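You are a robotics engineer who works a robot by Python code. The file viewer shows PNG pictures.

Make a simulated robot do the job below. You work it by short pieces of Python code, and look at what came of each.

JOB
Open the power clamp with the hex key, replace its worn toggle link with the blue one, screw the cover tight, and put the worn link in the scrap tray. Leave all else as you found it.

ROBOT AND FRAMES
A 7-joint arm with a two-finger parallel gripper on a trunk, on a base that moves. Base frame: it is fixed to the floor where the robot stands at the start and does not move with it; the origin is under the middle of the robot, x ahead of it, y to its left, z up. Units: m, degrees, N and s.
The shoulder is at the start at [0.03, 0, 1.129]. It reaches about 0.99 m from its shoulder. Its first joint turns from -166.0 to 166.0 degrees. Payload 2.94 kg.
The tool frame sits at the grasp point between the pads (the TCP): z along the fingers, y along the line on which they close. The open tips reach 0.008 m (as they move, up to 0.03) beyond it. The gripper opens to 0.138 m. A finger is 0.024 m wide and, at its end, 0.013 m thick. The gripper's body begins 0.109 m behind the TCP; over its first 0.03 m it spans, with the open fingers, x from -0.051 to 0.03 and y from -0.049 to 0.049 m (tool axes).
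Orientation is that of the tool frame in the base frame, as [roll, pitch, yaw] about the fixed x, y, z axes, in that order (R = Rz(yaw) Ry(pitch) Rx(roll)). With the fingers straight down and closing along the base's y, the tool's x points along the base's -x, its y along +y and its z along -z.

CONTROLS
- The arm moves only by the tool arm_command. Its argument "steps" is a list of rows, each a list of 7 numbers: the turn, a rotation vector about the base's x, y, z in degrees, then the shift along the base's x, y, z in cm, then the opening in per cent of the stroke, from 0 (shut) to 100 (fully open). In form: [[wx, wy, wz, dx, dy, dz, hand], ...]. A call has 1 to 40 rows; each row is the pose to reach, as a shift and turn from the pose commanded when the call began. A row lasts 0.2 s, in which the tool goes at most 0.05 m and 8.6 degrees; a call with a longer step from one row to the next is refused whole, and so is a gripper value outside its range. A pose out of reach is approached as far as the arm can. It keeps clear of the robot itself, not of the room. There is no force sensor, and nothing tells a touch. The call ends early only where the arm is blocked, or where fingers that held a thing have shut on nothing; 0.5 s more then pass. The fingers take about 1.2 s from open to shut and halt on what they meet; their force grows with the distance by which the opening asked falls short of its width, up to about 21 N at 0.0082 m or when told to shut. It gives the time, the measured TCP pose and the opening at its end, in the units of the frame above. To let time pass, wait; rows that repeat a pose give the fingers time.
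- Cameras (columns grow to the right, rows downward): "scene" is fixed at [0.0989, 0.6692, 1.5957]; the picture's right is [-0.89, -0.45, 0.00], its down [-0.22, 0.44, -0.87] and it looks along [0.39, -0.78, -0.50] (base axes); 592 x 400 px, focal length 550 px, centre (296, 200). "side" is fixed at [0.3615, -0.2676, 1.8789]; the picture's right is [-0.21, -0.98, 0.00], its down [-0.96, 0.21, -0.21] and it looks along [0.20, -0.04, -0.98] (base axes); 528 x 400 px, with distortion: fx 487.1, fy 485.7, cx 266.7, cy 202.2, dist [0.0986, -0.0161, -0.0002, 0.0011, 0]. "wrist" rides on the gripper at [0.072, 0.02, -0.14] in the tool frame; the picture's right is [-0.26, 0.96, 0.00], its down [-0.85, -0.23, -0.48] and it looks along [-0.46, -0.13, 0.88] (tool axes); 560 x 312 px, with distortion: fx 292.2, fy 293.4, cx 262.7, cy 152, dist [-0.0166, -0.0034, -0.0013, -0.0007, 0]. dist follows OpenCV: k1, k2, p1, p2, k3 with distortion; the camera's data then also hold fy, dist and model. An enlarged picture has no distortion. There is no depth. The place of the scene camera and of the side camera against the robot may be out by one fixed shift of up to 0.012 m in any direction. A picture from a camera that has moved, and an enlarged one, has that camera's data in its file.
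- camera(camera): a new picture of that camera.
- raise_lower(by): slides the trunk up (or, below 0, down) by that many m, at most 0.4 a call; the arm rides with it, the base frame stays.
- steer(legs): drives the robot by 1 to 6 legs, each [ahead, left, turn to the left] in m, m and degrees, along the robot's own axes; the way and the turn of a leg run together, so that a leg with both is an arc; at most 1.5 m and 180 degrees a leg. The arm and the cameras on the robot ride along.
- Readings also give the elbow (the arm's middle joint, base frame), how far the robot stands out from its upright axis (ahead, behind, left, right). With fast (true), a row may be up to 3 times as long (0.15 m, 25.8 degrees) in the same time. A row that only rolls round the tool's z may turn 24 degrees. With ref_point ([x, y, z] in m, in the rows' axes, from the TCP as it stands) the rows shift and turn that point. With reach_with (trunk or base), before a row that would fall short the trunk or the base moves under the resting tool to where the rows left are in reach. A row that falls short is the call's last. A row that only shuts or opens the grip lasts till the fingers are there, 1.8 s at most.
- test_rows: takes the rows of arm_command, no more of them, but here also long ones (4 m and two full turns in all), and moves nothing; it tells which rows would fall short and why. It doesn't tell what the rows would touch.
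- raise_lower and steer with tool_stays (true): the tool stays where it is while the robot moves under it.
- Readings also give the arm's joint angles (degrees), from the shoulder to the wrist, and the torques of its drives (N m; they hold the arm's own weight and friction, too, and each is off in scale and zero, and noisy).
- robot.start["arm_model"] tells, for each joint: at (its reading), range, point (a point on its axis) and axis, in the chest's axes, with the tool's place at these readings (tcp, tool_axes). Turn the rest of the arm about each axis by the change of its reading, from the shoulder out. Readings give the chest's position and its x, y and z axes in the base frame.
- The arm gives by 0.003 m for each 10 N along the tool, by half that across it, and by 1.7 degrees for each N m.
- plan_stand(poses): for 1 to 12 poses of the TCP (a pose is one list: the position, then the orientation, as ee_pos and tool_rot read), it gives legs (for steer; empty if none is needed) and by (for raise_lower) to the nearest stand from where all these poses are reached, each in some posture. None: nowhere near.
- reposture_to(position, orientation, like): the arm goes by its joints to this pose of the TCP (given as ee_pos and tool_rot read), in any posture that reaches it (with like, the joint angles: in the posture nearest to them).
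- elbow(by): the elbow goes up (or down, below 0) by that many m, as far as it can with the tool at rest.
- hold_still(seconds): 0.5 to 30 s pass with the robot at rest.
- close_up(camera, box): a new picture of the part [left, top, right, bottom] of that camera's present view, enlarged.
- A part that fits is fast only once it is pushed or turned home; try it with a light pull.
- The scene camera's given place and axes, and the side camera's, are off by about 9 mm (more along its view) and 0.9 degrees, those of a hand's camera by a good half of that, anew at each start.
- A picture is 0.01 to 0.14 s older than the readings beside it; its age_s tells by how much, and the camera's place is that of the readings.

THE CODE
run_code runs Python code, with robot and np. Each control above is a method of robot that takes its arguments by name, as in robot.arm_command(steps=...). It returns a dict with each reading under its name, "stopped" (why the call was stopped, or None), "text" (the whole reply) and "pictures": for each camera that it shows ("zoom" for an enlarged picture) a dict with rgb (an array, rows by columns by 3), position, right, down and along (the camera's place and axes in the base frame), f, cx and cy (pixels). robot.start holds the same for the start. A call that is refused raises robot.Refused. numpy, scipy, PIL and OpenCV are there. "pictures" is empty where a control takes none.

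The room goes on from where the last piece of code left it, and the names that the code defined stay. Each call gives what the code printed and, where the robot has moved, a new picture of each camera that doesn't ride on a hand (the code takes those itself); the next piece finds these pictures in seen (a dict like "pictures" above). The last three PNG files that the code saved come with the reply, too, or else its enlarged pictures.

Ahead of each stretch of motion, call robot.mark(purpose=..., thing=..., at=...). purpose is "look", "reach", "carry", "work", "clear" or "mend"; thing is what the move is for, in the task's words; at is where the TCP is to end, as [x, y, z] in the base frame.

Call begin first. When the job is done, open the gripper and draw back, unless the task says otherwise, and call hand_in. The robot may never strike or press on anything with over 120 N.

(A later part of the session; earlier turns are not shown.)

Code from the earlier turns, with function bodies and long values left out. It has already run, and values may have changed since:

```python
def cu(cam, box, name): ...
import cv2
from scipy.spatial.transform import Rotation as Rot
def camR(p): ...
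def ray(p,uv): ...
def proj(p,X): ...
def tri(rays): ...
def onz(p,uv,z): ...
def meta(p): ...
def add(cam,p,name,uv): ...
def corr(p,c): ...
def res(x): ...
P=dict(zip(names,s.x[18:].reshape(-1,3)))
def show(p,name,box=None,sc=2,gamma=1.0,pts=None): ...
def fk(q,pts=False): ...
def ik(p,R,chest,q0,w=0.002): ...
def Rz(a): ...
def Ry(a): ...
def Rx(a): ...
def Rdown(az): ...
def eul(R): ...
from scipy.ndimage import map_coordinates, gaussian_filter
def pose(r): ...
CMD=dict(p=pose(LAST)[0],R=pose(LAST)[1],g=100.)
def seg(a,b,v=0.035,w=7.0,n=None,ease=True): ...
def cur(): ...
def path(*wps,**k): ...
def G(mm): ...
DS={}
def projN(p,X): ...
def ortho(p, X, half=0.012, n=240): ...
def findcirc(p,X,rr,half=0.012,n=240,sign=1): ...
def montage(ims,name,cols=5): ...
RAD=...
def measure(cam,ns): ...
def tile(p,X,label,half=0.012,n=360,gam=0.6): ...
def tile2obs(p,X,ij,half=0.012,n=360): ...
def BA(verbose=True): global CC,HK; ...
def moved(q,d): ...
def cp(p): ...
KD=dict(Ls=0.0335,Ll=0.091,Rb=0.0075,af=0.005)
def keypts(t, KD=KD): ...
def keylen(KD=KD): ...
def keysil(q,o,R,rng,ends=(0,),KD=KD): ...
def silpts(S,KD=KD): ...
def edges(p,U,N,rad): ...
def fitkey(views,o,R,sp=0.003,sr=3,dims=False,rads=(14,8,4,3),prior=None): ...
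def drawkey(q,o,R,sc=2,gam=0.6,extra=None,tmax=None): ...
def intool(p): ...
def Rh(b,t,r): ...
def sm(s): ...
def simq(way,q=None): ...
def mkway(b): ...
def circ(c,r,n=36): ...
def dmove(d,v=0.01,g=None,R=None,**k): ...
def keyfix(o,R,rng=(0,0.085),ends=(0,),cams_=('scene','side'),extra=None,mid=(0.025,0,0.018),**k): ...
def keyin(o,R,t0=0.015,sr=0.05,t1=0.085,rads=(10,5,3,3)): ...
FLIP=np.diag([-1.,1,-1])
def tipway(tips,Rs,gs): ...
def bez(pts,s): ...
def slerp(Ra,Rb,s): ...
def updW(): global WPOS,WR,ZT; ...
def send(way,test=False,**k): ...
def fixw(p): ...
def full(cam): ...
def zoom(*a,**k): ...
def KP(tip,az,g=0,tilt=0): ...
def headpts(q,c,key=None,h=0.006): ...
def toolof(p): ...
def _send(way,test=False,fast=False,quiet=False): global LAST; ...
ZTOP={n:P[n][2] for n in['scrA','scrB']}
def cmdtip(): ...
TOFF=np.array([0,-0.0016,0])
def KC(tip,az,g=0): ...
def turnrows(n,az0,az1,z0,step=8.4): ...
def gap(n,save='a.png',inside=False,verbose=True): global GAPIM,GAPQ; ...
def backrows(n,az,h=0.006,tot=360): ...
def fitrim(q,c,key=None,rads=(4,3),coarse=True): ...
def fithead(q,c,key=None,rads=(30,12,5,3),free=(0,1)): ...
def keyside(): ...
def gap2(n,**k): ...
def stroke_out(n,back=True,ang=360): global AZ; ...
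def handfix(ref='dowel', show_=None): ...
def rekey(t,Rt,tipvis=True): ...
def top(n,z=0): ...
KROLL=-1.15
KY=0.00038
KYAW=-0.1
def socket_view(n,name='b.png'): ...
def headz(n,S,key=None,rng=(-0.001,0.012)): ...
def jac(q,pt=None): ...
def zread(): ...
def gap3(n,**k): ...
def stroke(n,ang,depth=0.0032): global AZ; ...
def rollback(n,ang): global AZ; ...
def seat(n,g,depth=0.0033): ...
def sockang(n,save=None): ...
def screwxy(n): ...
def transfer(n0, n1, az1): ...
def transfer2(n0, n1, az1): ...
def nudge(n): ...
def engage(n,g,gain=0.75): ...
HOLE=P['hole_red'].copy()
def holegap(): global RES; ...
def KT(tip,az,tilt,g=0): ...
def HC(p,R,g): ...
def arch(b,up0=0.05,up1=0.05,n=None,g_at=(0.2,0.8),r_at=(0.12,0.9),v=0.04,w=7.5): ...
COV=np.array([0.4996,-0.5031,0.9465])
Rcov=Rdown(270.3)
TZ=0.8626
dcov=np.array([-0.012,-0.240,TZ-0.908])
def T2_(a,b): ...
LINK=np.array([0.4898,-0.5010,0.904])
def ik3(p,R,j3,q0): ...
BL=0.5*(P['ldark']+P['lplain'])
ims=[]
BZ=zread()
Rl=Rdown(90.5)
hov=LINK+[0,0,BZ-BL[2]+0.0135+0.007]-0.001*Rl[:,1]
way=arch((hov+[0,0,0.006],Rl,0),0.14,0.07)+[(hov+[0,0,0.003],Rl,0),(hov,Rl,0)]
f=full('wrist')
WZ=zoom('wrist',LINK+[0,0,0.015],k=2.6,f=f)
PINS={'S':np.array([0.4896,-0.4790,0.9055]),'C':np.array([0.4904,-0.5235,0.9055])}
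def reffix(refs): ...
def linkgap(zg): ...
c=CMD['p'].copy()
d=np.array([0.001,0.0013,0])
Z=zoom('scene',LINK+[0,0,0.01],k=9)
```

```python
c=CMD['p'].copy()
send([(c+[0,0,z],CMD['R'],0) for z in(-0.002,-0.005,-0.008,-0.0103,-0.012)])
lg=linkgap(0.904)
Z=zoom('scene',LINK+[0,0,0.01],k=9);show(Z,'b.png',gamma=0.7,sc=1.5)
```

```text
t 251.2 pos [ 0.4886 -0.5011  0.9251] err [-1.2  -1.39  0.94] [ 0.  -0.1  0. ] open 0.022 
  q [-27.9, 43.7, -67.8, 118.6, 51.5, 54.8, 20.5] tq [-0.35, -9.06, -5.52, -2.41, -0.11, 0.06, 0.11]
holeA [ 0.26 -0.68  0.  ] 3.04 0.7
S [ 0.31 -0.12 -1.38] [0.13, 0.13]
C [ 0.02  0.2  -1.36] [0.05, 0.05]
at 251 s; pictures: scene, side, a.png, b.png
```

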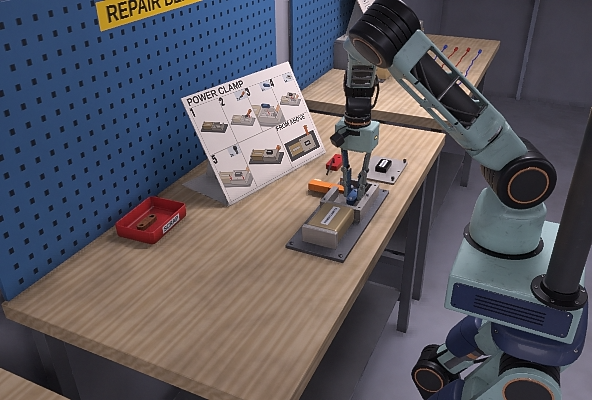

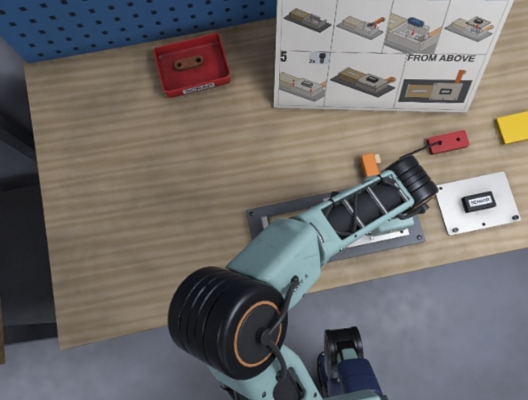

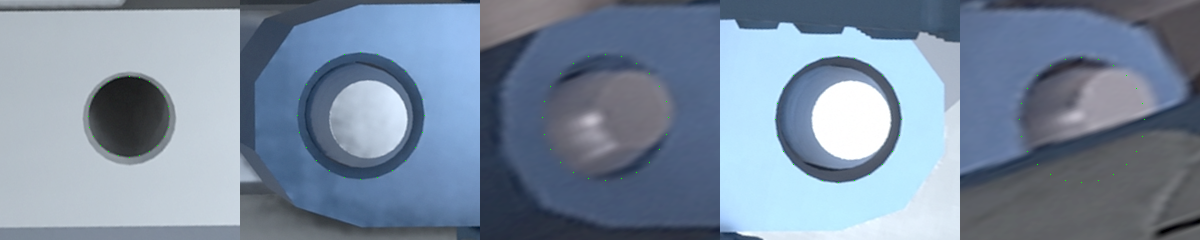

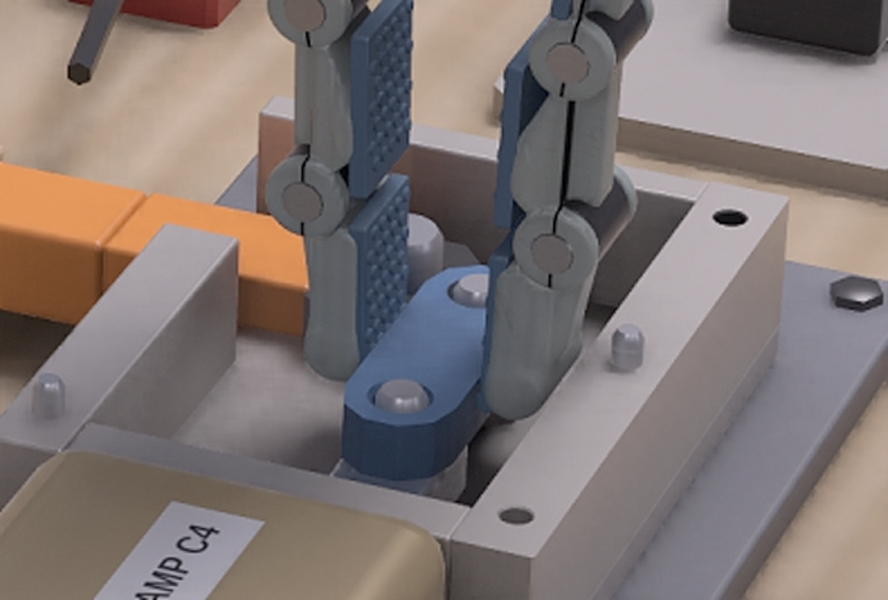

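```python
c=CMD['p'].copy()
send([(c+[0,0,-0.0015],CMD['R'],0),(c+[0,0,-0.003],CMD['R'],0)])
lg=linkgap(0.904)
robot.mark(purpose='clear',thing='blue toggle link',at=[float(v) for v in c+[0,0,0.04]])
c=c+[0,0,0.001]
send([(c,CMD['R'],0),(c,CMD['R'],G(26)),(c+[0,0,0.006],CMD['R'],G(26)),(c+[0,0,0.018],CMD['R'],G(26)),(c+[0,0,0.04],CMD['R'],G(26))],quiet=True)
PC2=np.array([0.4879,-0.7430,0.8995])
robot.mark(purpose='reach',thing='cover',at=[float(v) for v in PC2])
a=cur();b=PC2+[0,0,0.02];pts=[a[0],a[0]+[0,-0.02,0.035],b+[0,0.02,0.08],b];n=22
way=[(bez(pts,s),Rdown(90.5+179.8*s),G(26+24*min(1,s*1.5))) for s in np.arange(1,n+1)/n]+[(PC2+[0,0,0.011],Rcov,G(50))];send(way,test=True)
send(way)
f=full('wrist');show(f,'a.png');montage([zoom('scene',LINK,k=9)['rgb'],zoom('side',LINK,k=6)['rgb'],zoom('scene',PC2-[0,0,0.02],k=7)['rgb']],'b.png')
```

```text
t 251.9 pos [ 0.4884 -0.501   0.9246] err [-1.4  -1.29  3.44] [ 0.  -0.1 -0.1] open 0.022 
  q [-27.8, 43.8, -67.7, 118.6, 51.6, 54.7, 20.6] tq [-0.53, -7.84, -2.48, -1.64, 0.18, 0.66, 0.07]
holeA [0.02 0.09 0.  ] 3.03 0.69
S [ 0.05  0.29 -1.41] [0.07, 0.07]
C [-0.34  0.9  -1.53] [0.04, 0.04]
every row is in reach
t 258.4 pos [ 0.4885 -0.744   0.9111] err [ 0.6 -1.   0.6] [-0.1 -0.   0.1] open 0.0487 
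  q [31.3, 44.9, -25.1, 86.0, 21.6, 53.9, -153.5] tq [-0.38, -14.56, -2.73, -3.63, -0.13, 0.02, 0.09]
at 258 s; pictures: scene, side, a.png, b.png
```

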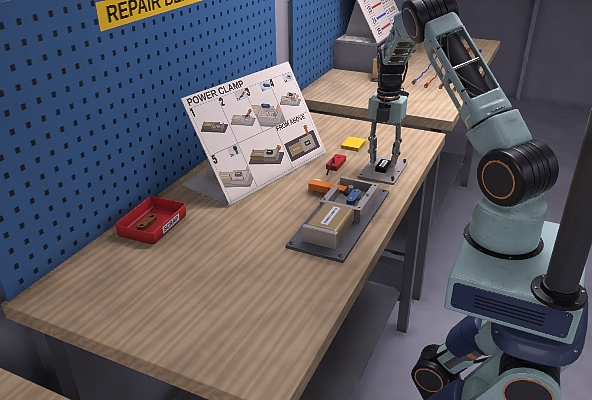

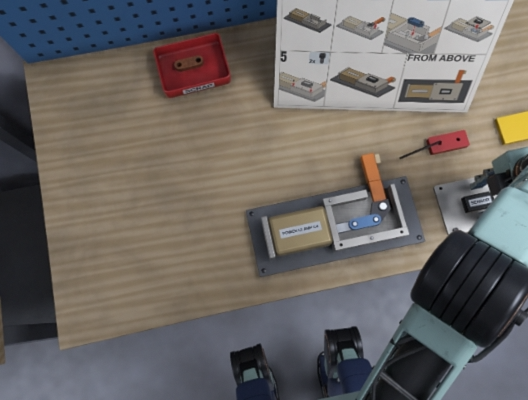

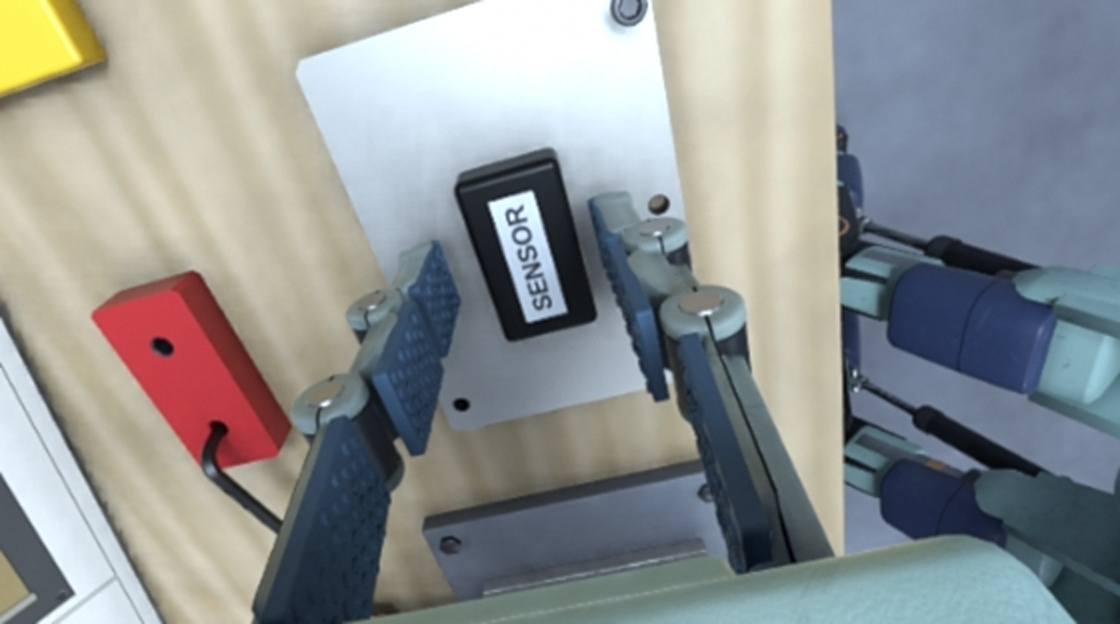

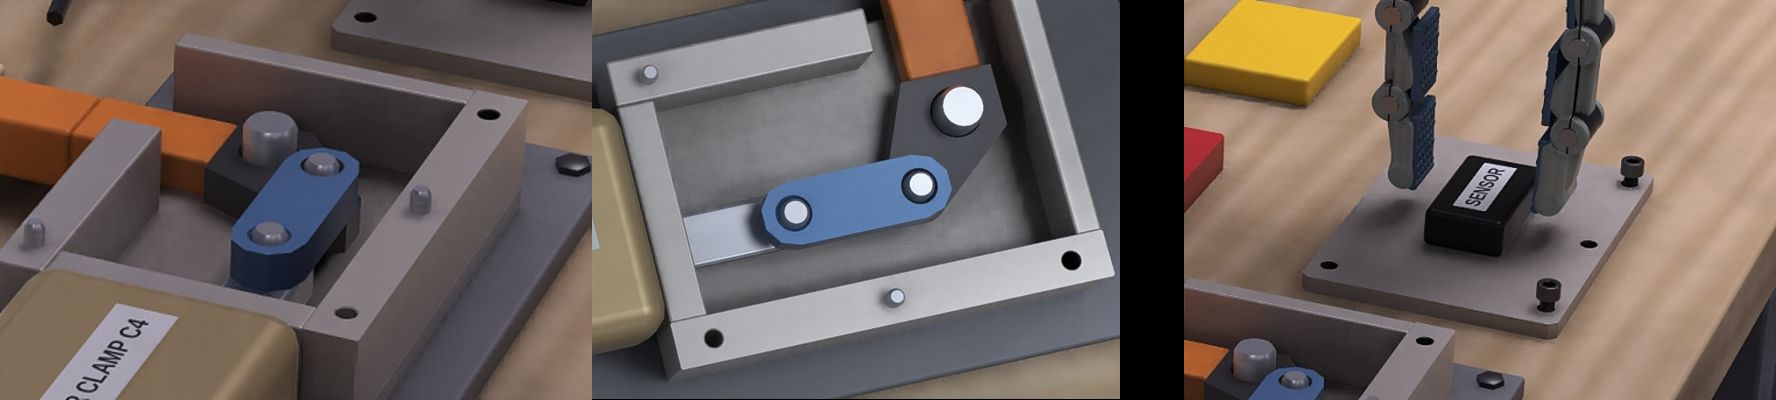

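```python
f=full('wrist');Ys=[];ims=[]
for n in('dowel','dowel2'):
    X=P[n]+dcov;Y,r_,s_,vis=findcirc(zoom('wrist',X,f=f),X,(0.0034,0.0039));Ys.append(Y);ims.append(vis);print(n,(Y-X)*1000,r_,s_)
cc=np.mean([Ys[0]-P['dowel'],Ys[1]-P['dowel2']],0)+COV
v=Ys[1]-Ys[0];v0=P['dowel2']-P['dowel'];print('yaw',np.degrees(np.arctan2(v[1],v[0])-np.arctan2(v0[1],v0[0])),'len',np.linalg.norm(v)/np.linalg.norm(v0))
dC=cc-(f['tool'][0]+0.001*Rcov[:,1]);print(dC*1000)
LAB=np.array([0.4895,-0.38,0.9085])
Ls_=zoom('scene',LAB,k=8);Ld_=zoom('side',LAB,k=7);ims2=[]
for z in(0.906,0.908,0.910): ims2+=[np.hstack([ortho(p,np.r_[LAB[:2],z],0.045,600)[190:410] for p in(Ls_,Ld_)])]
montage(ims2,'b.png',1);montage(ims,'a.png')
def shift2(a,b):
    A=gaussian_filter(a.mean(2),1.5).astype(np.float32);B=gaussian_filter(b.mean(2),1.5).astype(np.float32);m=40
    r=cv2.matchTemplate(A,B[m:-m,m:-m],cv2.TM_CCOEFF_NORMED);i,j=np.unravel_index(r.argmax(),r.shape);return np.array([i-m,j-m]),r.max()
for z in(0.904,0.906,0.908,0.910): print(z,shift2(*[ortho(p,np.r_[LAB[:2],z],0.045,900)[320:580] for p in(Ls_,Ld_)]))
```

```text
dowel [-1.95   1.088  0.   ] 0.0036628200307239596 0.8607740055729677
dowel2 [-2.2656  0.6344  0.    ] 0.0036396625020213764 0.8875306883252282
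yaw -0.10144649092061783 len 0.9953358211175359
[-2.3268  2.3745 -9.7875]
0.904 (array([-40,  22]), np.float32(0.67998815))
0.906 (array([-36,  -8]), np.float32(0.71735924))
0.908 (array([-27, -36]), np.float32(0.67929095))
0.91 (array([-19,  35]), np.float32(0.67333454))
at 258 s; pictures: b.png, a.png
```

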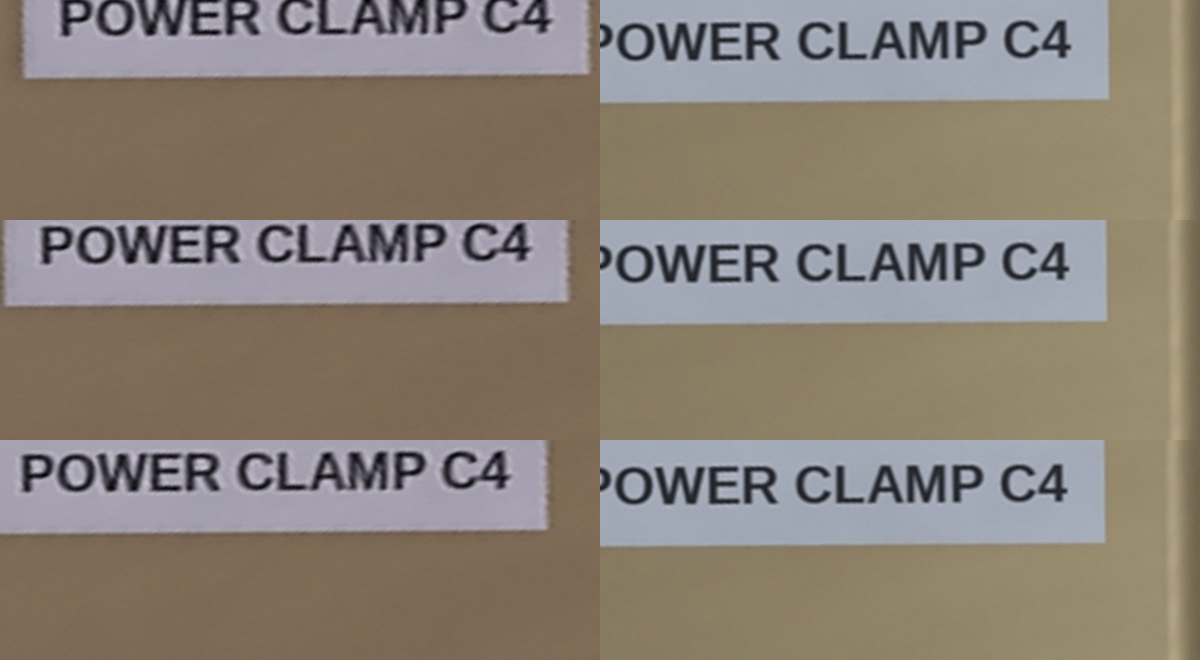

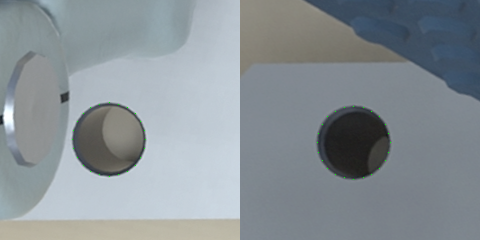

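```python
LAB=np.array([0.4995,-0.378,0.9144])
for z in(0.914,0.9144,0.9148): print(z,shift2(*[ortho(p,np.r_[LAB[:2],z],0.045,900)[300:600] for p in(Ls_,Ld_)]))
c=CMD['p']+[-0.0022,0.0022,0]
send([(c+[0.0004,-0.0004,-0.004],CMD['R'],G(48)),(c+[0,0,-0.008],CMD['R'],G(45)),(c+[0,0,-0.011],CMD['R'],G(42)),(c+[0,0,-0.011],CMD['R'],0)])
hz=zread()-(TZ+0.007);print('tcp above cover top',hz)
hov=np.r_[COV[:2],0.915+hz+0.0125]-0.001*Rcov[:,1]
robot.mark(purpose='carry',thing='cover',at=[float(v) for v in hov-[0,0,0.0125]])
c=CMD['p'].copy();first=[(c+[0,0,z],Rcov,0) for z in(0.003,0.008)];CMD['p']=first[-1][0]
way=first+arch((hov+[0,0,0.007],Rcov,0),0.11,0.02,v=0.03)+[(hov+[0,0,0.003],Rcov,0),(hov,Rcov,0)];CMD['p']=c;print(np.array([w[0] for w in way]))
send(way)
def covergap(zg):
    f=full('wrist');DS.pop(f['stop'],None);W=zoom('wrist',LAB,k=3.5,f=f);a,b=[ortho(p,LAB,0.045,900)[300:600,:800] for p in(W,Ld_)];s,q=shift2(a,b);print('label',s,q)
    DS[f['stop']]=np.r_[s*0.0001,0,0,0,0];ims=[];out={}
    X=np.r_[P['dowel'][:2],zg];rs=[]
    for p in(zoom('wrist',X,f=f),zoom('scene',X,k=9)):
        Y,r_,s_,vis=findcirc(p,X,(0.0034,0.0038));ims.append(vis);rs.append(ray(cp(p),projN(cp(p),Y)))
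    Y,e=tri(rs);print('dowel hole',((Y-P['dowel'])*1000).round(2),e);z=Y[2];out=Y-P['dowel']
    for cam,n in(('scene','dowel2'),('side','dowel'),('side','dowel2')):
        X=np.r_[P[n][:2],z];Y,r_,s_,vis=findcirc(zoom(cam,X,k=9),X,(0.0034,0.0038));ims.append(vis);print(cam,n,((Y-X)*1000).round(2),round(s_,2))
    montage(ims,'a.png');show(zoom('scene',COV-[0,0,0.025],k=7),'b.png',gamma=0.8);return out
g=covergap(0.9275)
```

```text
0.914 (array([-1,  7]), np.float32(0.9630586))
0.9144 (array([1, 1]), np.float32(0.9617184))
0.9148 (array([ 2, -4]), np.float32(0.9597806))
t 259.8 pos [ 0.4857 -0.7408  0.8995] err [0. 0. 0.] [-0.  0. -0.] open 0.0338 
  q [31.4, 45.2, -24.6, 87.3, 21.9, 52.2, -153.8] tq [0.32, -14.83, -2.89, -3.49, -0.19, 0.02, -0.01]
tcp above cover top 0.030315188356650258
[[ 0.4857 -0.7408  0.9025]
 [ 0.4857 -0.7408  0.9075]
 [ 0.4857 -0.7407  0.9186]
 [ 0.4858 -0.7386  0.9384]
 [ 0.4867 -0.725   0.9636]
 [ 0.4883 -0.6999  0.9784]
 [ 0.49   -0.6714  0.9855]
 [ 0.4919 -0.6423  0.9884]
 [ 0.4937 -0.6129  0.9889]
 [ 0.4956 -0.5836  0.9875]
 [ 0.4974 -0.5545  0.9844]
 [ 0.4991 -0.5263  0.9792]
 [ 0.5003 -0.5085  0.9731]
 [ 0.5006 -0.5031  0.9648]
 [ 0.5006 -0.5031  0.9608]
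 [ 0.5006 -0.5031  0.9578]]
t 263.5 pos [ 0.502  -0.5034  0.9561] err [ 1.4  -0.31 -1.72] [ 0.1  0.1 -0.1] open 0.0338 
  q [2.1, 22.4, -26.5, 114.9, 13.8, 45.8, -127.3] tq [-0.04, -10.73, -1.66, -4.14, -0.17, -0.04, 0.07]
label [ 4 -2] 0.92260665
dowel hole [ 1.5  -0.9  10.95] [0.07, 0.07]
scene dowel2 [ 1.41 -1.5   0.  ] 0.69
side dowel [-6.82  5.18  0.  ] 0.22
side dowel2 [ 1.69 -1.83  0.  ] 0.84
at 263 s; pictures: scene, side, a.png, b.png
```

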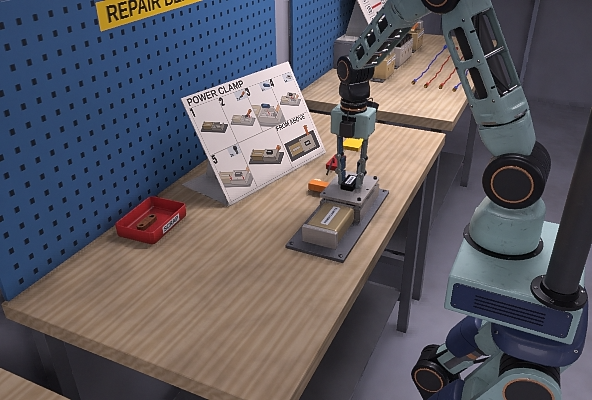

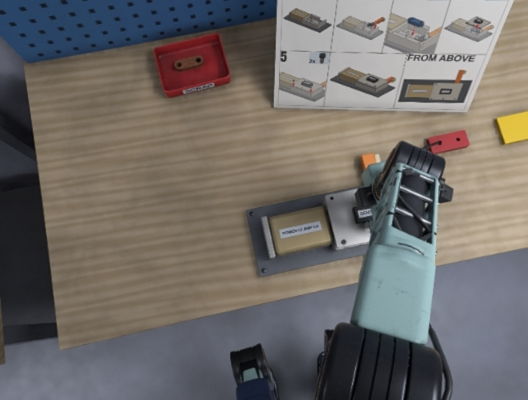

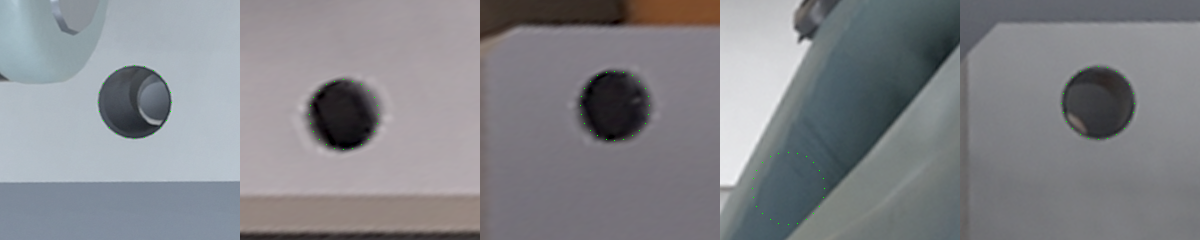

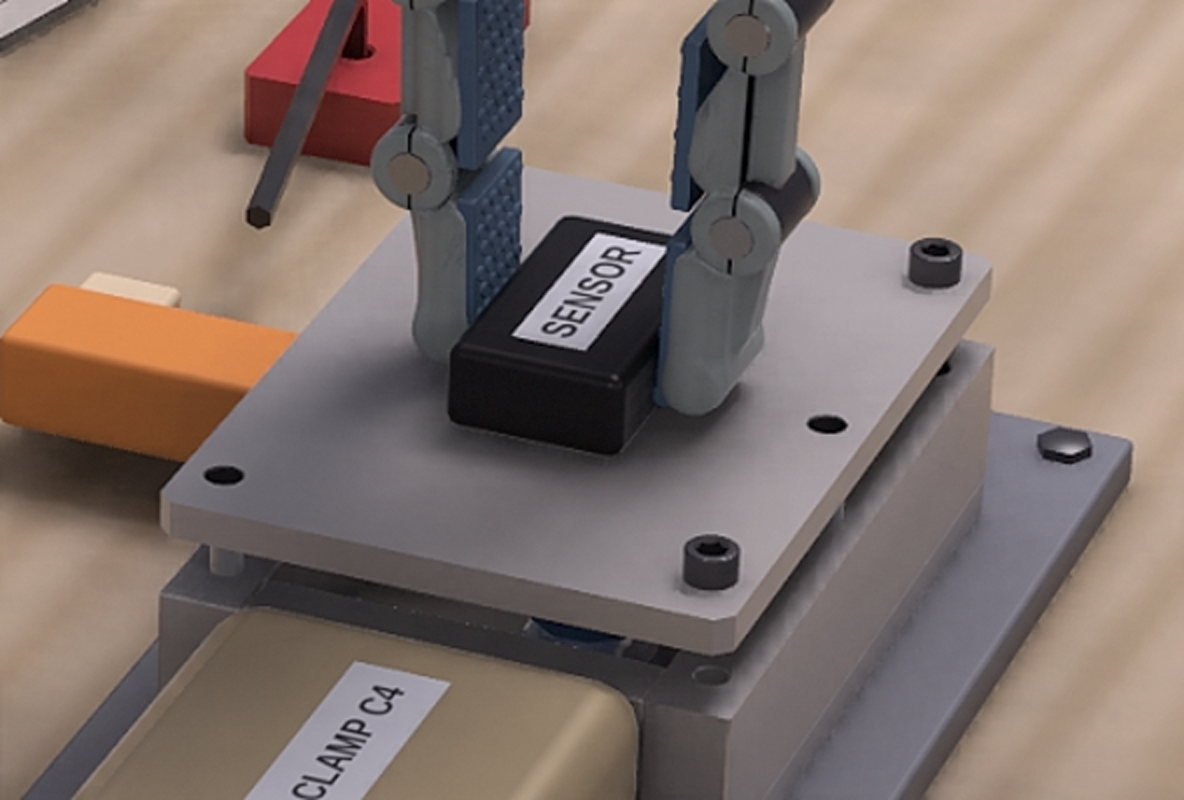

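```python
c=CMD['p'].copy();d=np.array([-0.0014,0.0012,0]);Rc2=Rz(0.25)@CMD['R']
send([(c+d*a+[0,0,z],Rc2,0) for a,z in((0.8,-0.0015),(1,-0.0035),(1,-0.0052),(1,-0.007))])
g=covergap(0.9195)
```

```text
t 264.7 pos [ 0.5005 -0.5021  0.9516] err [ 1.3  -0.21  0.78] [ 0.1   0.1  -0.25] open 0.0338 
  q [2.3, 22.7, -26.2, 115.6, 14.1, 44.8, -127.5] tq [0.3, -10.52, -1.95, -4.37, -0.2, -0.09, 0.07]
label [ 3 -7] 0.93187445
dowel hole [0.06 0.17 5.04] [0.0, 0.0]
scene dowel2 [ 0.17 -0.83  0.  ] 0.69
side dowel [-7.85  7.97  0.  ] 0.26
side dowel2 [ 0.27 -0.49  0.  ] 0.82
at 265 s; pictures: scene, side, a.png, b.png
```

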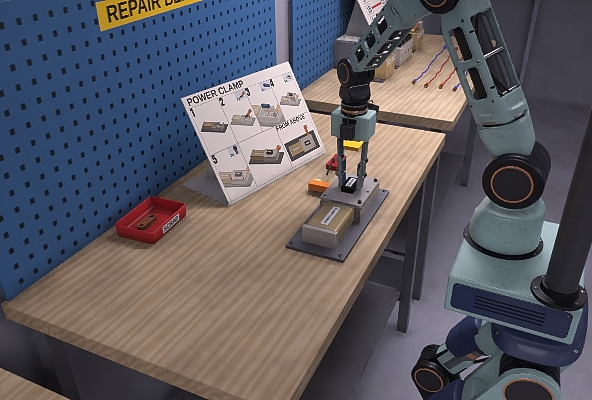

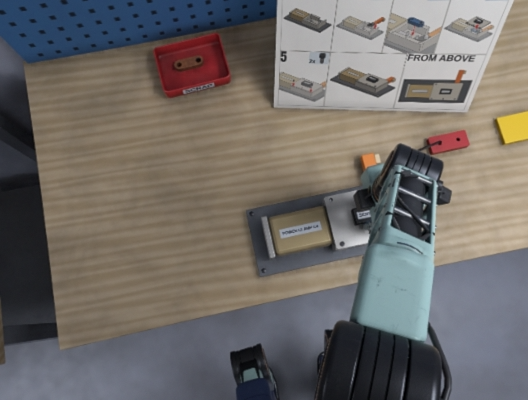

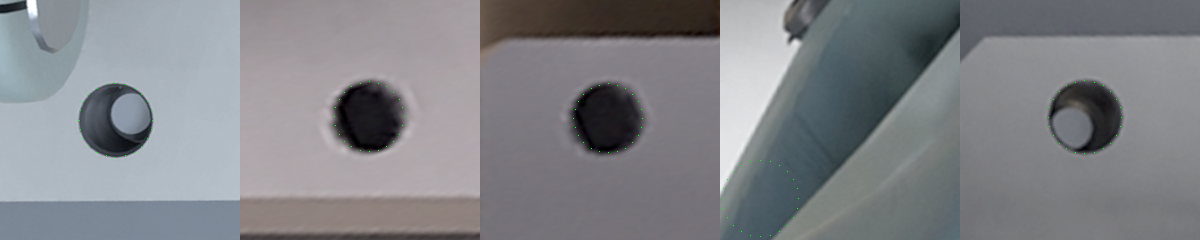

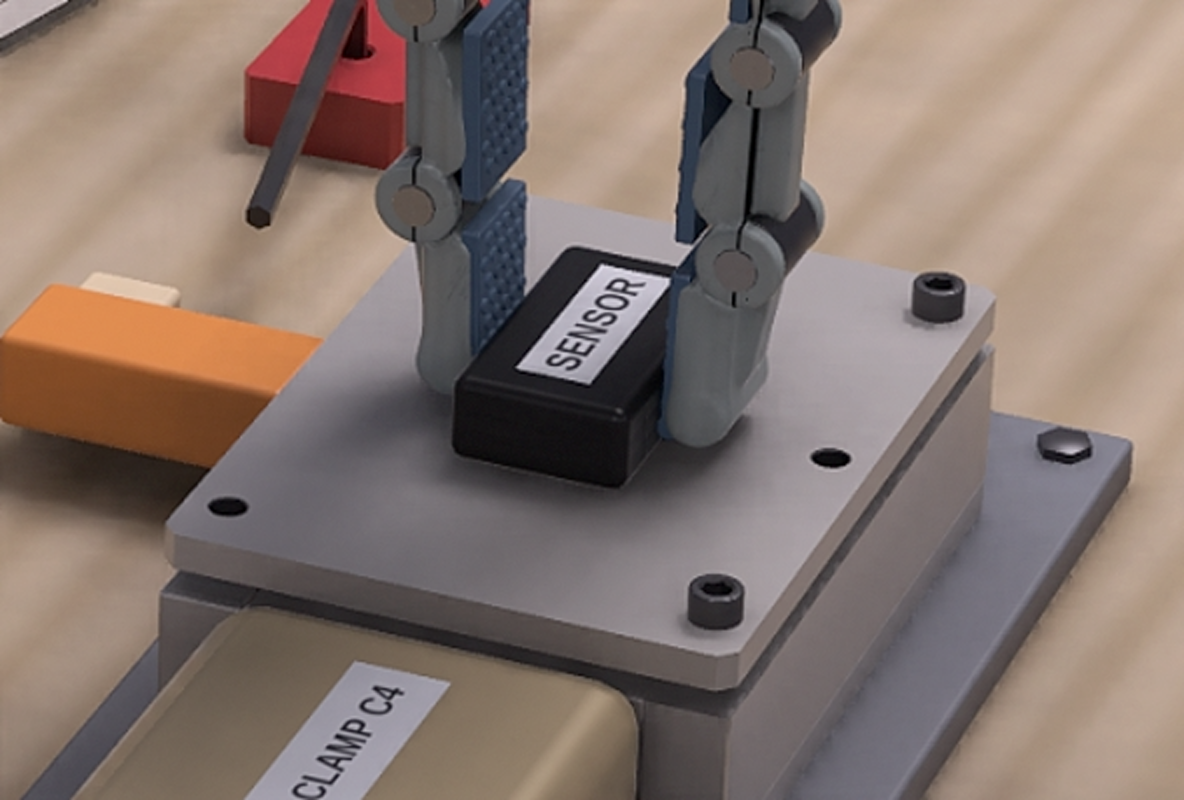

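```python
robot.mark(purpose='work',thing='cover',at=[float(v) for v in CMD['p']-[0,0,0.005]])
c=CMD['p'].copy();Rc2=Rz(0.2)@CMD['R']
send([(c+[0,0.0001,z],Rc2,0) for z in(-0.0015,-0.0032,-0.005,-0.0068)])
g=covergap(0.915)
```

```text
t 265.8 pos [ 0.5001 -0.5003  0.9461] err [0.9  1.49 2.08] [-0.    0.2  -0.15] open 0.0338 
  q [2.5, 23.5, -25.8, 115.6, 14.3, 44.2, -127.9] tq [0.48, -9.66, -1.42, -3.93, -0.1, -0.86, -0.2]
label [12 -6] 0.9136653
dowel hole [0.33 0.6  0.21] [0.12, 0.12]
scene dowel2 [0.09 0.49 0.  ] 0.52
side dowel [-2.13  7.86  0.  ] 0.28
side dowel2 [0.3  0.05 0.  ] 0.75
at 266 s; pictures: scene, side, a.png, b.png
```

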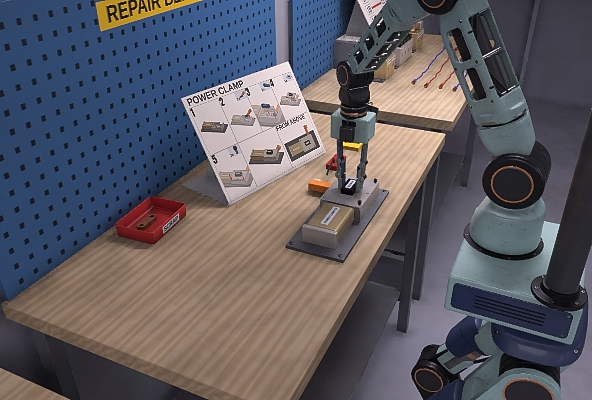

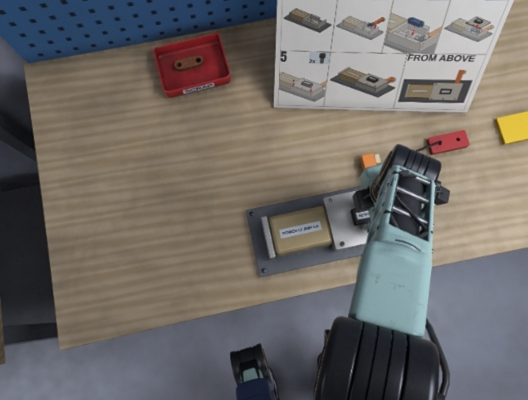

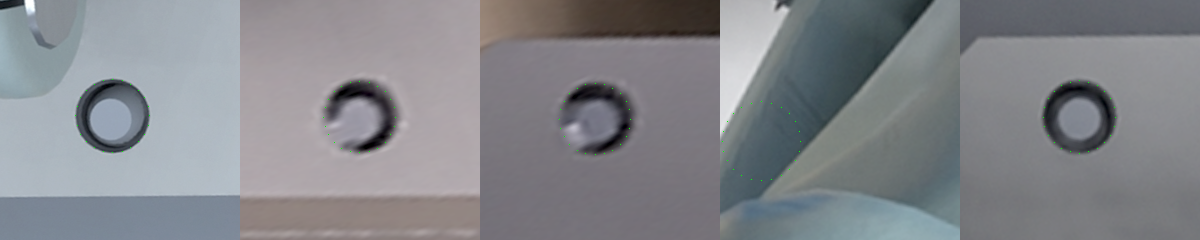

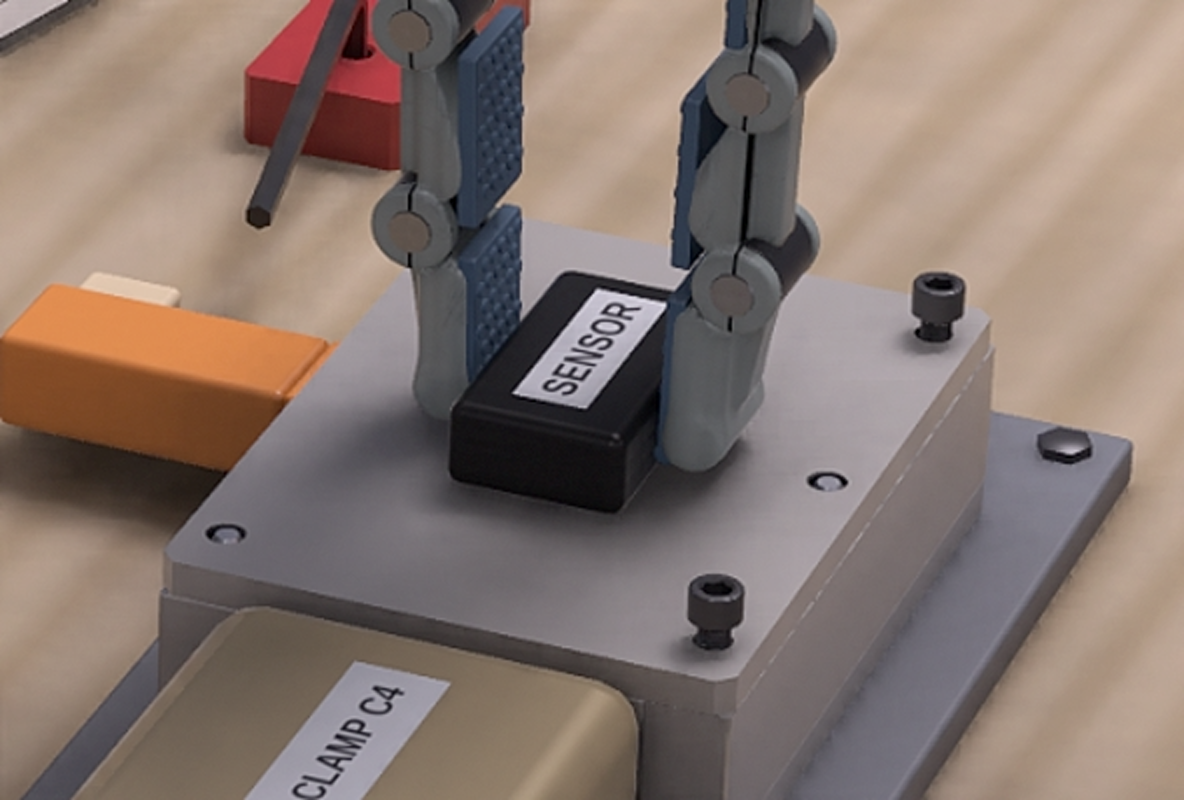

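```python
R1=Rz(100)@Ry(7.3);o1=HOLE+Rz(100)@[-0.0012,0,-0.0146];Rg=Rdown(280)
pg=o1+R1@[0.037,0,KD['Ls']];pg[2]=0.9105;pg-=0.001*Rg[:,1];print(pg)
robot.mark(purpose='reach',thing='hex key',at=[float(v) for v in pg])
c=CMD['p'].copy();first=[(c+[0,0,0.0015],CMD['R'],0),(c+[0,0,0.0015],CMD['R'],G(46))];CMD.update(p=first[-1][0],g=G(46))
way=first+arch((pg+[0,0,0.018],Rg,G(15)),0.06,0.08,g_at=(0.3,0.75));CMD.update(p=c,g=0);print(np.array([np.r_[w[0],w[2]] for w in way]))
send(way)
def parked():
    f=full('wrist');DS.pop(f['stop'],None);W=zoom('wrist',HOLE,f=f);Y,r_,s_,vis=findcirc(W,HOLE,(0.0041,0.0044));print('hole',(Y-HOLE)*1000,s_);DS[f['stop']]=np.r_[HOLE-Y,0,0,0]
    Fk=zoom('wrist',None,k=2.5,f=f,uv=(250,100));m=o1+R1@[0.04,0,0.025];Zs=zoom('scene',m,k=8);Zd=zoom('side',m,k=7)
    o,R=fitkey([(cp(Zs),[(0.075,0.12)],(1,)),(cp(Zd),[(0.075,0.12)],(1,)),(cp(Fk),[(0.03,0.075)],())],o1,R1,sp=0.0003,sr=1.0,rads=(14,8,4,3))
    montage([drawkey(cp(q),o,R,sc=1.3) for q in(Zs,Zd,Fk)],'a.png',2);print((o-HOLE)*1000,eul(R));return o,R,toolof(f)
o2,R2,(t,Rt)=parked();print('hand',(t-CMD['p'])*1000,'key grip pt in tool',Rt.T@(o2+R2@[0.037,0,KD['Ls']]-t)*1000,Rt.T@(HOLE-t)*1000)
```

```text
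[ 0.6201 -0.663   0.9105]
[[ 0.4992 -0.5018  0.9455  0.    ]
 [ 0.4992 -0.5018  0.9455 33.3333]
 [ 0.4994 -0.5021  0.9557 33.3333]
 [ 0.5035 -0.5076  0.9718 33.3333]
 [ 0.5196 -0.529   0.9865 33.1244]
 [ 0.5416 -0.5583  0.993  27.4045]
 [ 0.5639 -0.588   0.9936 22.4174]
 [ 0.5861 -0.6176  0.9892 17.3059]
 [ 0.607  -0.6455  0.9768 11.1038]
 [ 0.6184 -0.6607  0.9548 10.8696]
 [ 0.62   -0.6629  0.9382 10.8696]
 [ 0.6201 -0.663   0.9285 10.8696]]
t 268.9 pos [ 0.6208 -0.6629  0.929 ] err [0.67 0.1  0.5 ] [ 0.1   0.02 -0.1 ] open 0.0145 
  q [21.3, 49.8, -21.1, 71.7, 18.2, 61.9, -144.4] tq [-0.14, -16.56, -2.05, -4.17, -0.13, -0.02, 0.01]
hole [-1.0417  1.9     0.    ] 0.7102896599639856
keyfit rms 0.9 [93, 99, 90]
[  2.7702  -0.5382 -13.7306] [-4.9034  7.0181 99.8589]
hand [ 2.1374 -2.1602  0.0789] key grip pt in tool [-2.4497  2.8038 36.5912] [37.3336  2.6427 50.9869]
at 269 s; pictures: scene, side, a.png
```

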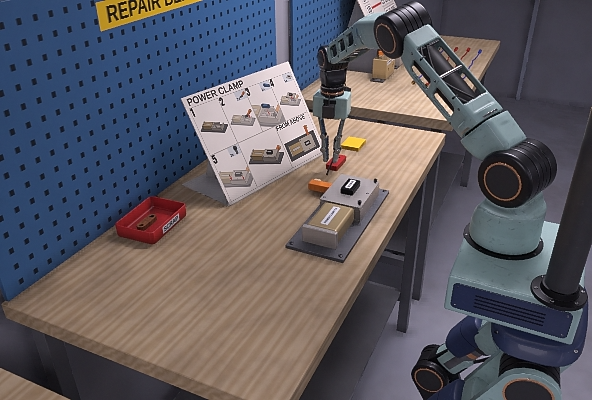

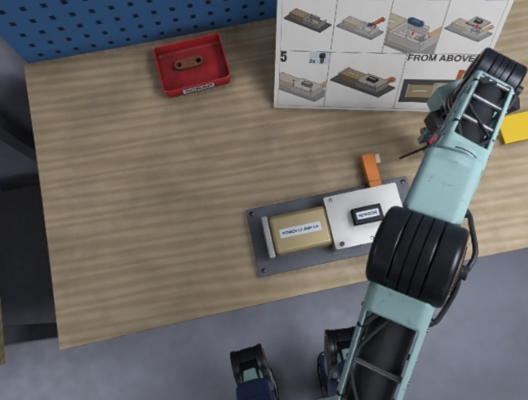

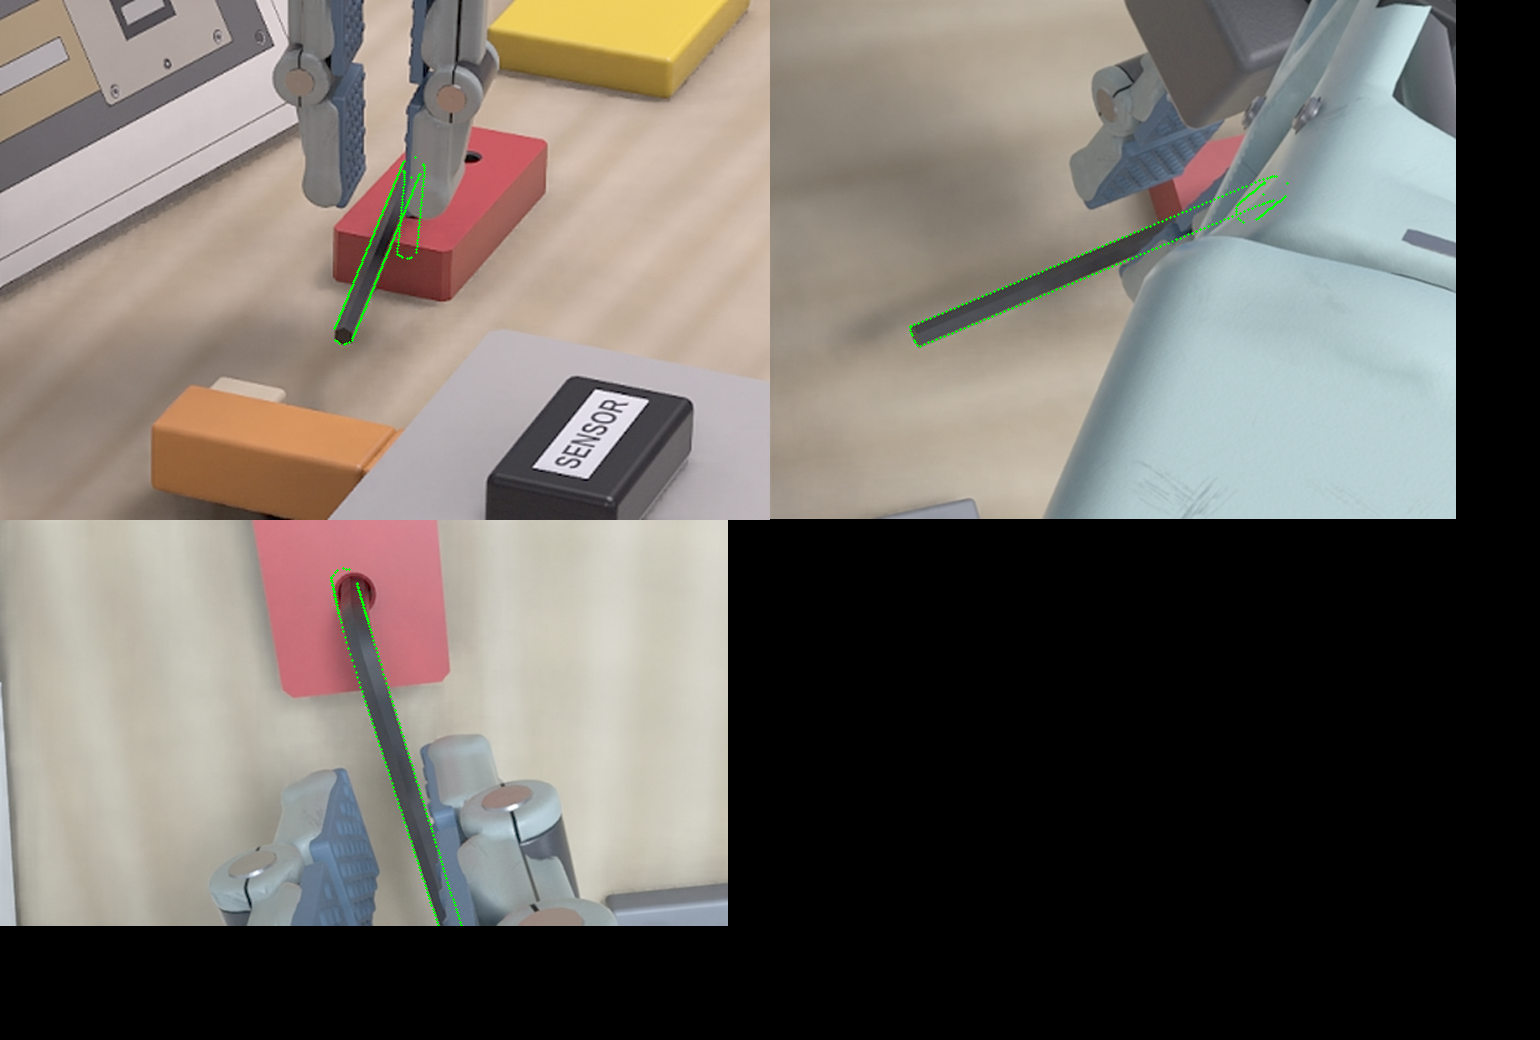

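```python
d=Rg@[-0.0028,0.0018,0];c=CMD['p']+d
send([(c-d*0.2+[0,0,-0.005],Rg,G(15)),(c+[0,0,-0.011],Rg,G(15)),(c+[0,0,-0.0168],Rg,G(15)),(c+[0,0,-0.0168],Rg,0)])
OFF=np.array([0.0003,-0.0012,0.0002]);HOV=np.zeros(3);ORB=np.zeros(3)
Rkt=FLIP@Rot.from_euler('xyz',[KROLL,7.1,KYAW],degrees=True).as_matrix();GP0=np.array([0.001,0.001,0.020]);ot=GP0-Rkt@[0.037,0,KD['Ls']];ot[1]=KY;print(ot)
tip0=cmdtip()+OFF+CMD['R']@TOFF;print((tip0-HOLE)*1000);H2=np.r_[(tip0-Rz(280)[:,0]*0.0011)[:2],HOLE[2]];u=Rz(280)[:,0]
way=[KT(H2+u*a+[0,0,z],280,tl) for a,z,tl in((0.0007,-0.012,4),(0.0002,-0.007,1.5),(0,0.001,0),(0,0.018,0))]
ZTOP['scrB']=P['scrB'][2]+0.0051;ZTOP['scrA']=P['scrA'][2]+0.0051
A=H2+[0,0,0.018];B=top('scrB',0.012);ss=np.arange(1,13)/12
way+=[KC(bez([A,A+[0,0,0.06],B+[0.02,-0.025,0.02],B],s),280+80*s) for s in ss]+[KC(top('scrB',0.009),360)]
send(way+[KC(top('scrB'),a) for a in np.linspace(360,-8,17)],test=True)
```

```text
t 270.3 pos [ 0.6175 -0.6607  0.9115] err [-0.37 -0.14 -0.2 ] [ 0.1   0.02 -0.1 ] open 0.0049 
  q [21.4, 50.5, -20.6, 73.2, 18.3, 59.6, -144.7] tq [0.11, -16.35, -2.25, -4.3, -0.13, 0.04, 0.07]
[0.0418 0.0004 0.0483]
[  0.5924  -0.4395 -13.8815]
every row is in reach
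at 270 s; pictures: scene, side
```

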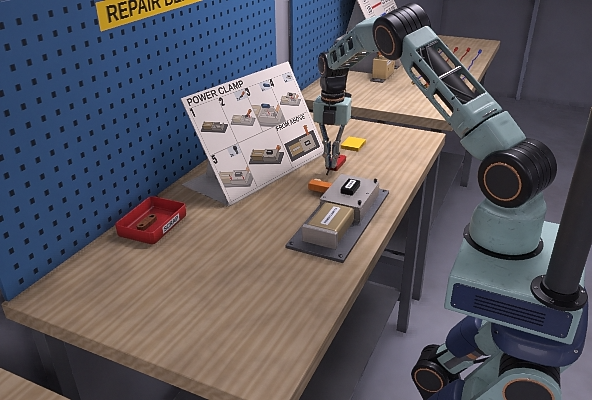

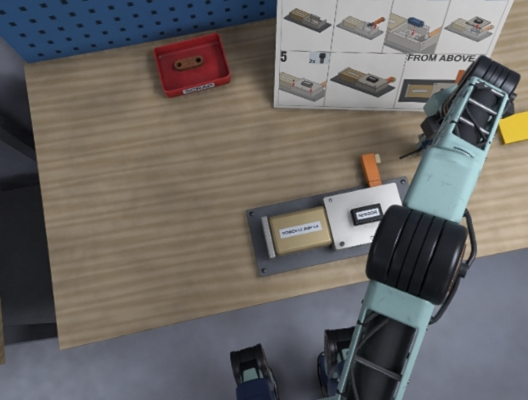

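```python
robot.mark(purpose='carry',thing='hex key',at=[float(v) for v in KP(top('scrB',-0.003),360)[0]])
send(way);AZ=360
g=gap3('scrB',zr=0.001,save=None);g=gap3('scrB',zr=0.0005);print(sockang('scrB'),screwxy('scrB'));socket_view('scrB')
```

```text
t 274.2 pos [ 0.4173 -0.5614  0.9885] err [-0.99  2.86  0.85] [0.24 0.2  0.01] open 0.0049 
  q [94.8, 45.0, 81.5, 116.4, -49.7, 73.2, -171.4] tq [0.05, -8.16, 5.92, -2.92, -0.15, 0.22, 0.1]
  head du mm 0.03 gap [-1.74  1.13  7.31] raised 4.84 resid [-0.28  1.01 -0.98] key [40.61  0.51 49.07] [-1.2  6.  -0.1] q 0.06 0.34 rms 0.52 [157, 60, 32]
  head du mm 0.03 gap [-1.75  1.13  7.28] raised 4.88 resid [-0.27  1.02 -0.89] key [40.61  0.51 49.15] [-1.2  6.  -0.1] q 0.05 0.35 rms 0.51 [157, 60, 34]
-1.0 (array([-0.0004,  0.0003,  0.    ]), np.float64(0.8427129349574454))
at 274 s; pictures: scene, side, a.png, b.png
```

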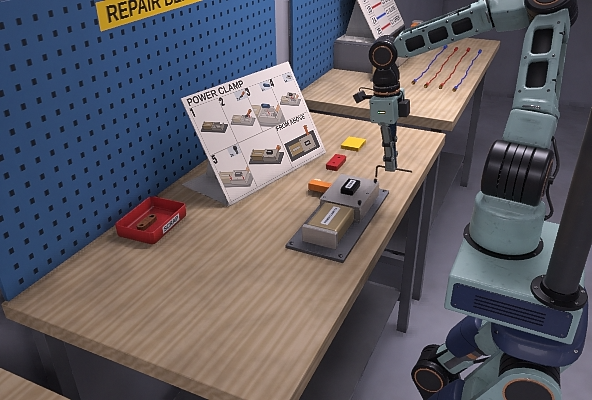

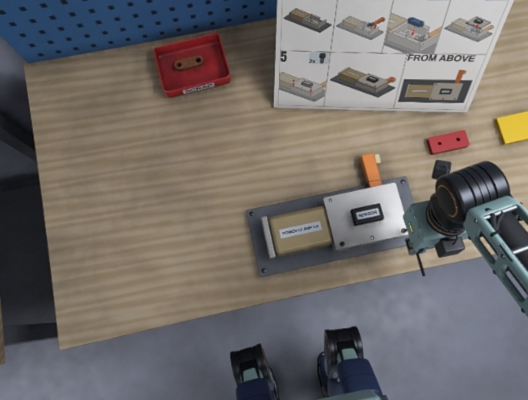

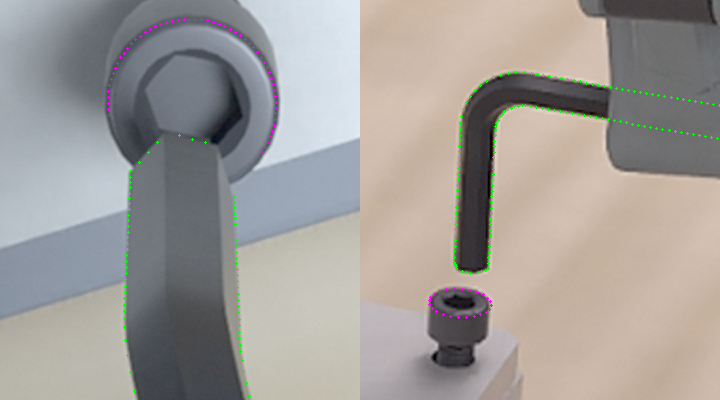

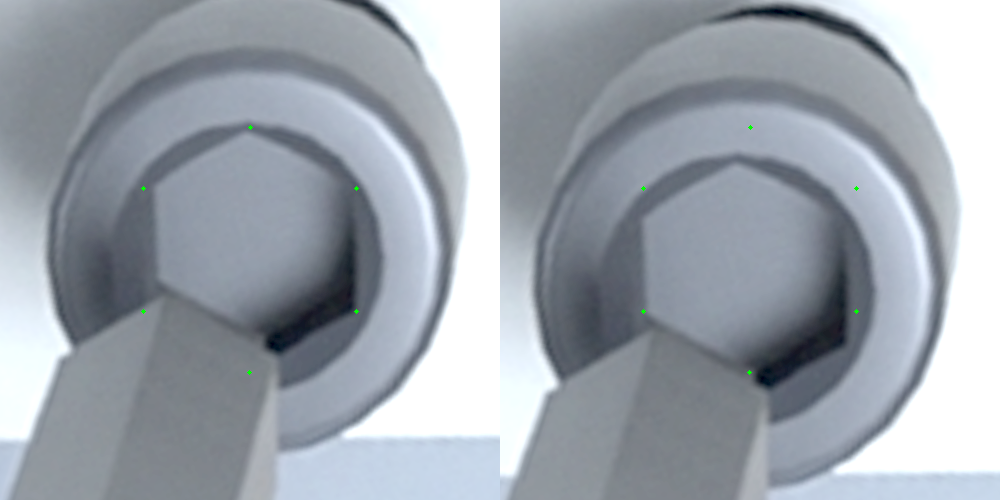

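```python
robot.mark(purpose='work',thing='cover screw',at=[float(v) for v in KP(P['scrB']-[0,0,0.003],360)[0]])
HOV=RES*[0.8,0.8,0.3]
send([KC(top('scrB',z)-HOV,AZ) for z in(0.0058,0.004)]);g=gap3('scrB',zr=0.0003)
if engage('scrB',g):
    ORB=np.array([0,0.0003,0])
    g,dz=stroke('scrB',-368,depth=0.0039);print(dz,AZ,sockang('scrB'))
```

```text
t 274.9 pos [ 0.4194 -0.5638  0.9824] err [ 0.65  1.27 -0.55] [ 0.24  0.23 -0.01] open 0.0049 
  q [96.0, 48.3, 83.9, 117.2, -52.9, 74.2, -169.1] tq [-0.17, -8.0, 6.34, -2.74, -0.14, 0.36, 0.02]
  head du mm 0.03 gap [0.48 0.44 3.86] raised 4.94 resid [ 0.49  1.15 -0.18] key [40.64  0.51 49.15] [-1.2  6.1 -0.1] q 0.06 0.35 rms 0.46 [157, 60, 34]
  head du mm 0.03 gap [ 0.14 -0.44 -2.58] raised 5.08 resid [0.27 0.75 0.19] key [40.76  0.4  49.11] [-1.2  6.  -0.1] q 0.04 0.38 rms 0.51 [157, 60, 34]
t 286.4 pos [ 0.4183 -0.565   0.9868] err [-0.12 -0.44 -0.09] [ 0.05 -0.12 -0.08] open 0.0049 
  q [38.4, 15.0, 3.9, 117.3, -6.8, 52.0, 149.4] tq [0.17, -8.94, 0.23, -3.94, -0.28, 0.26, -0.01]
  head du mm 0.03 gap [ 0.93 -0.73  9.44] raised 3.92 resid [ 0.59 -0.39 -0.01] key [40.98  0.35 48.86] [-1.2  6.5 -0. ] q 0.04 0.32 rms 0.53 [157, 60, 34]
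-0.160000000000049 0 2.0
at 286 s; pictures: scene, side, a.png, b.png, c.png
```

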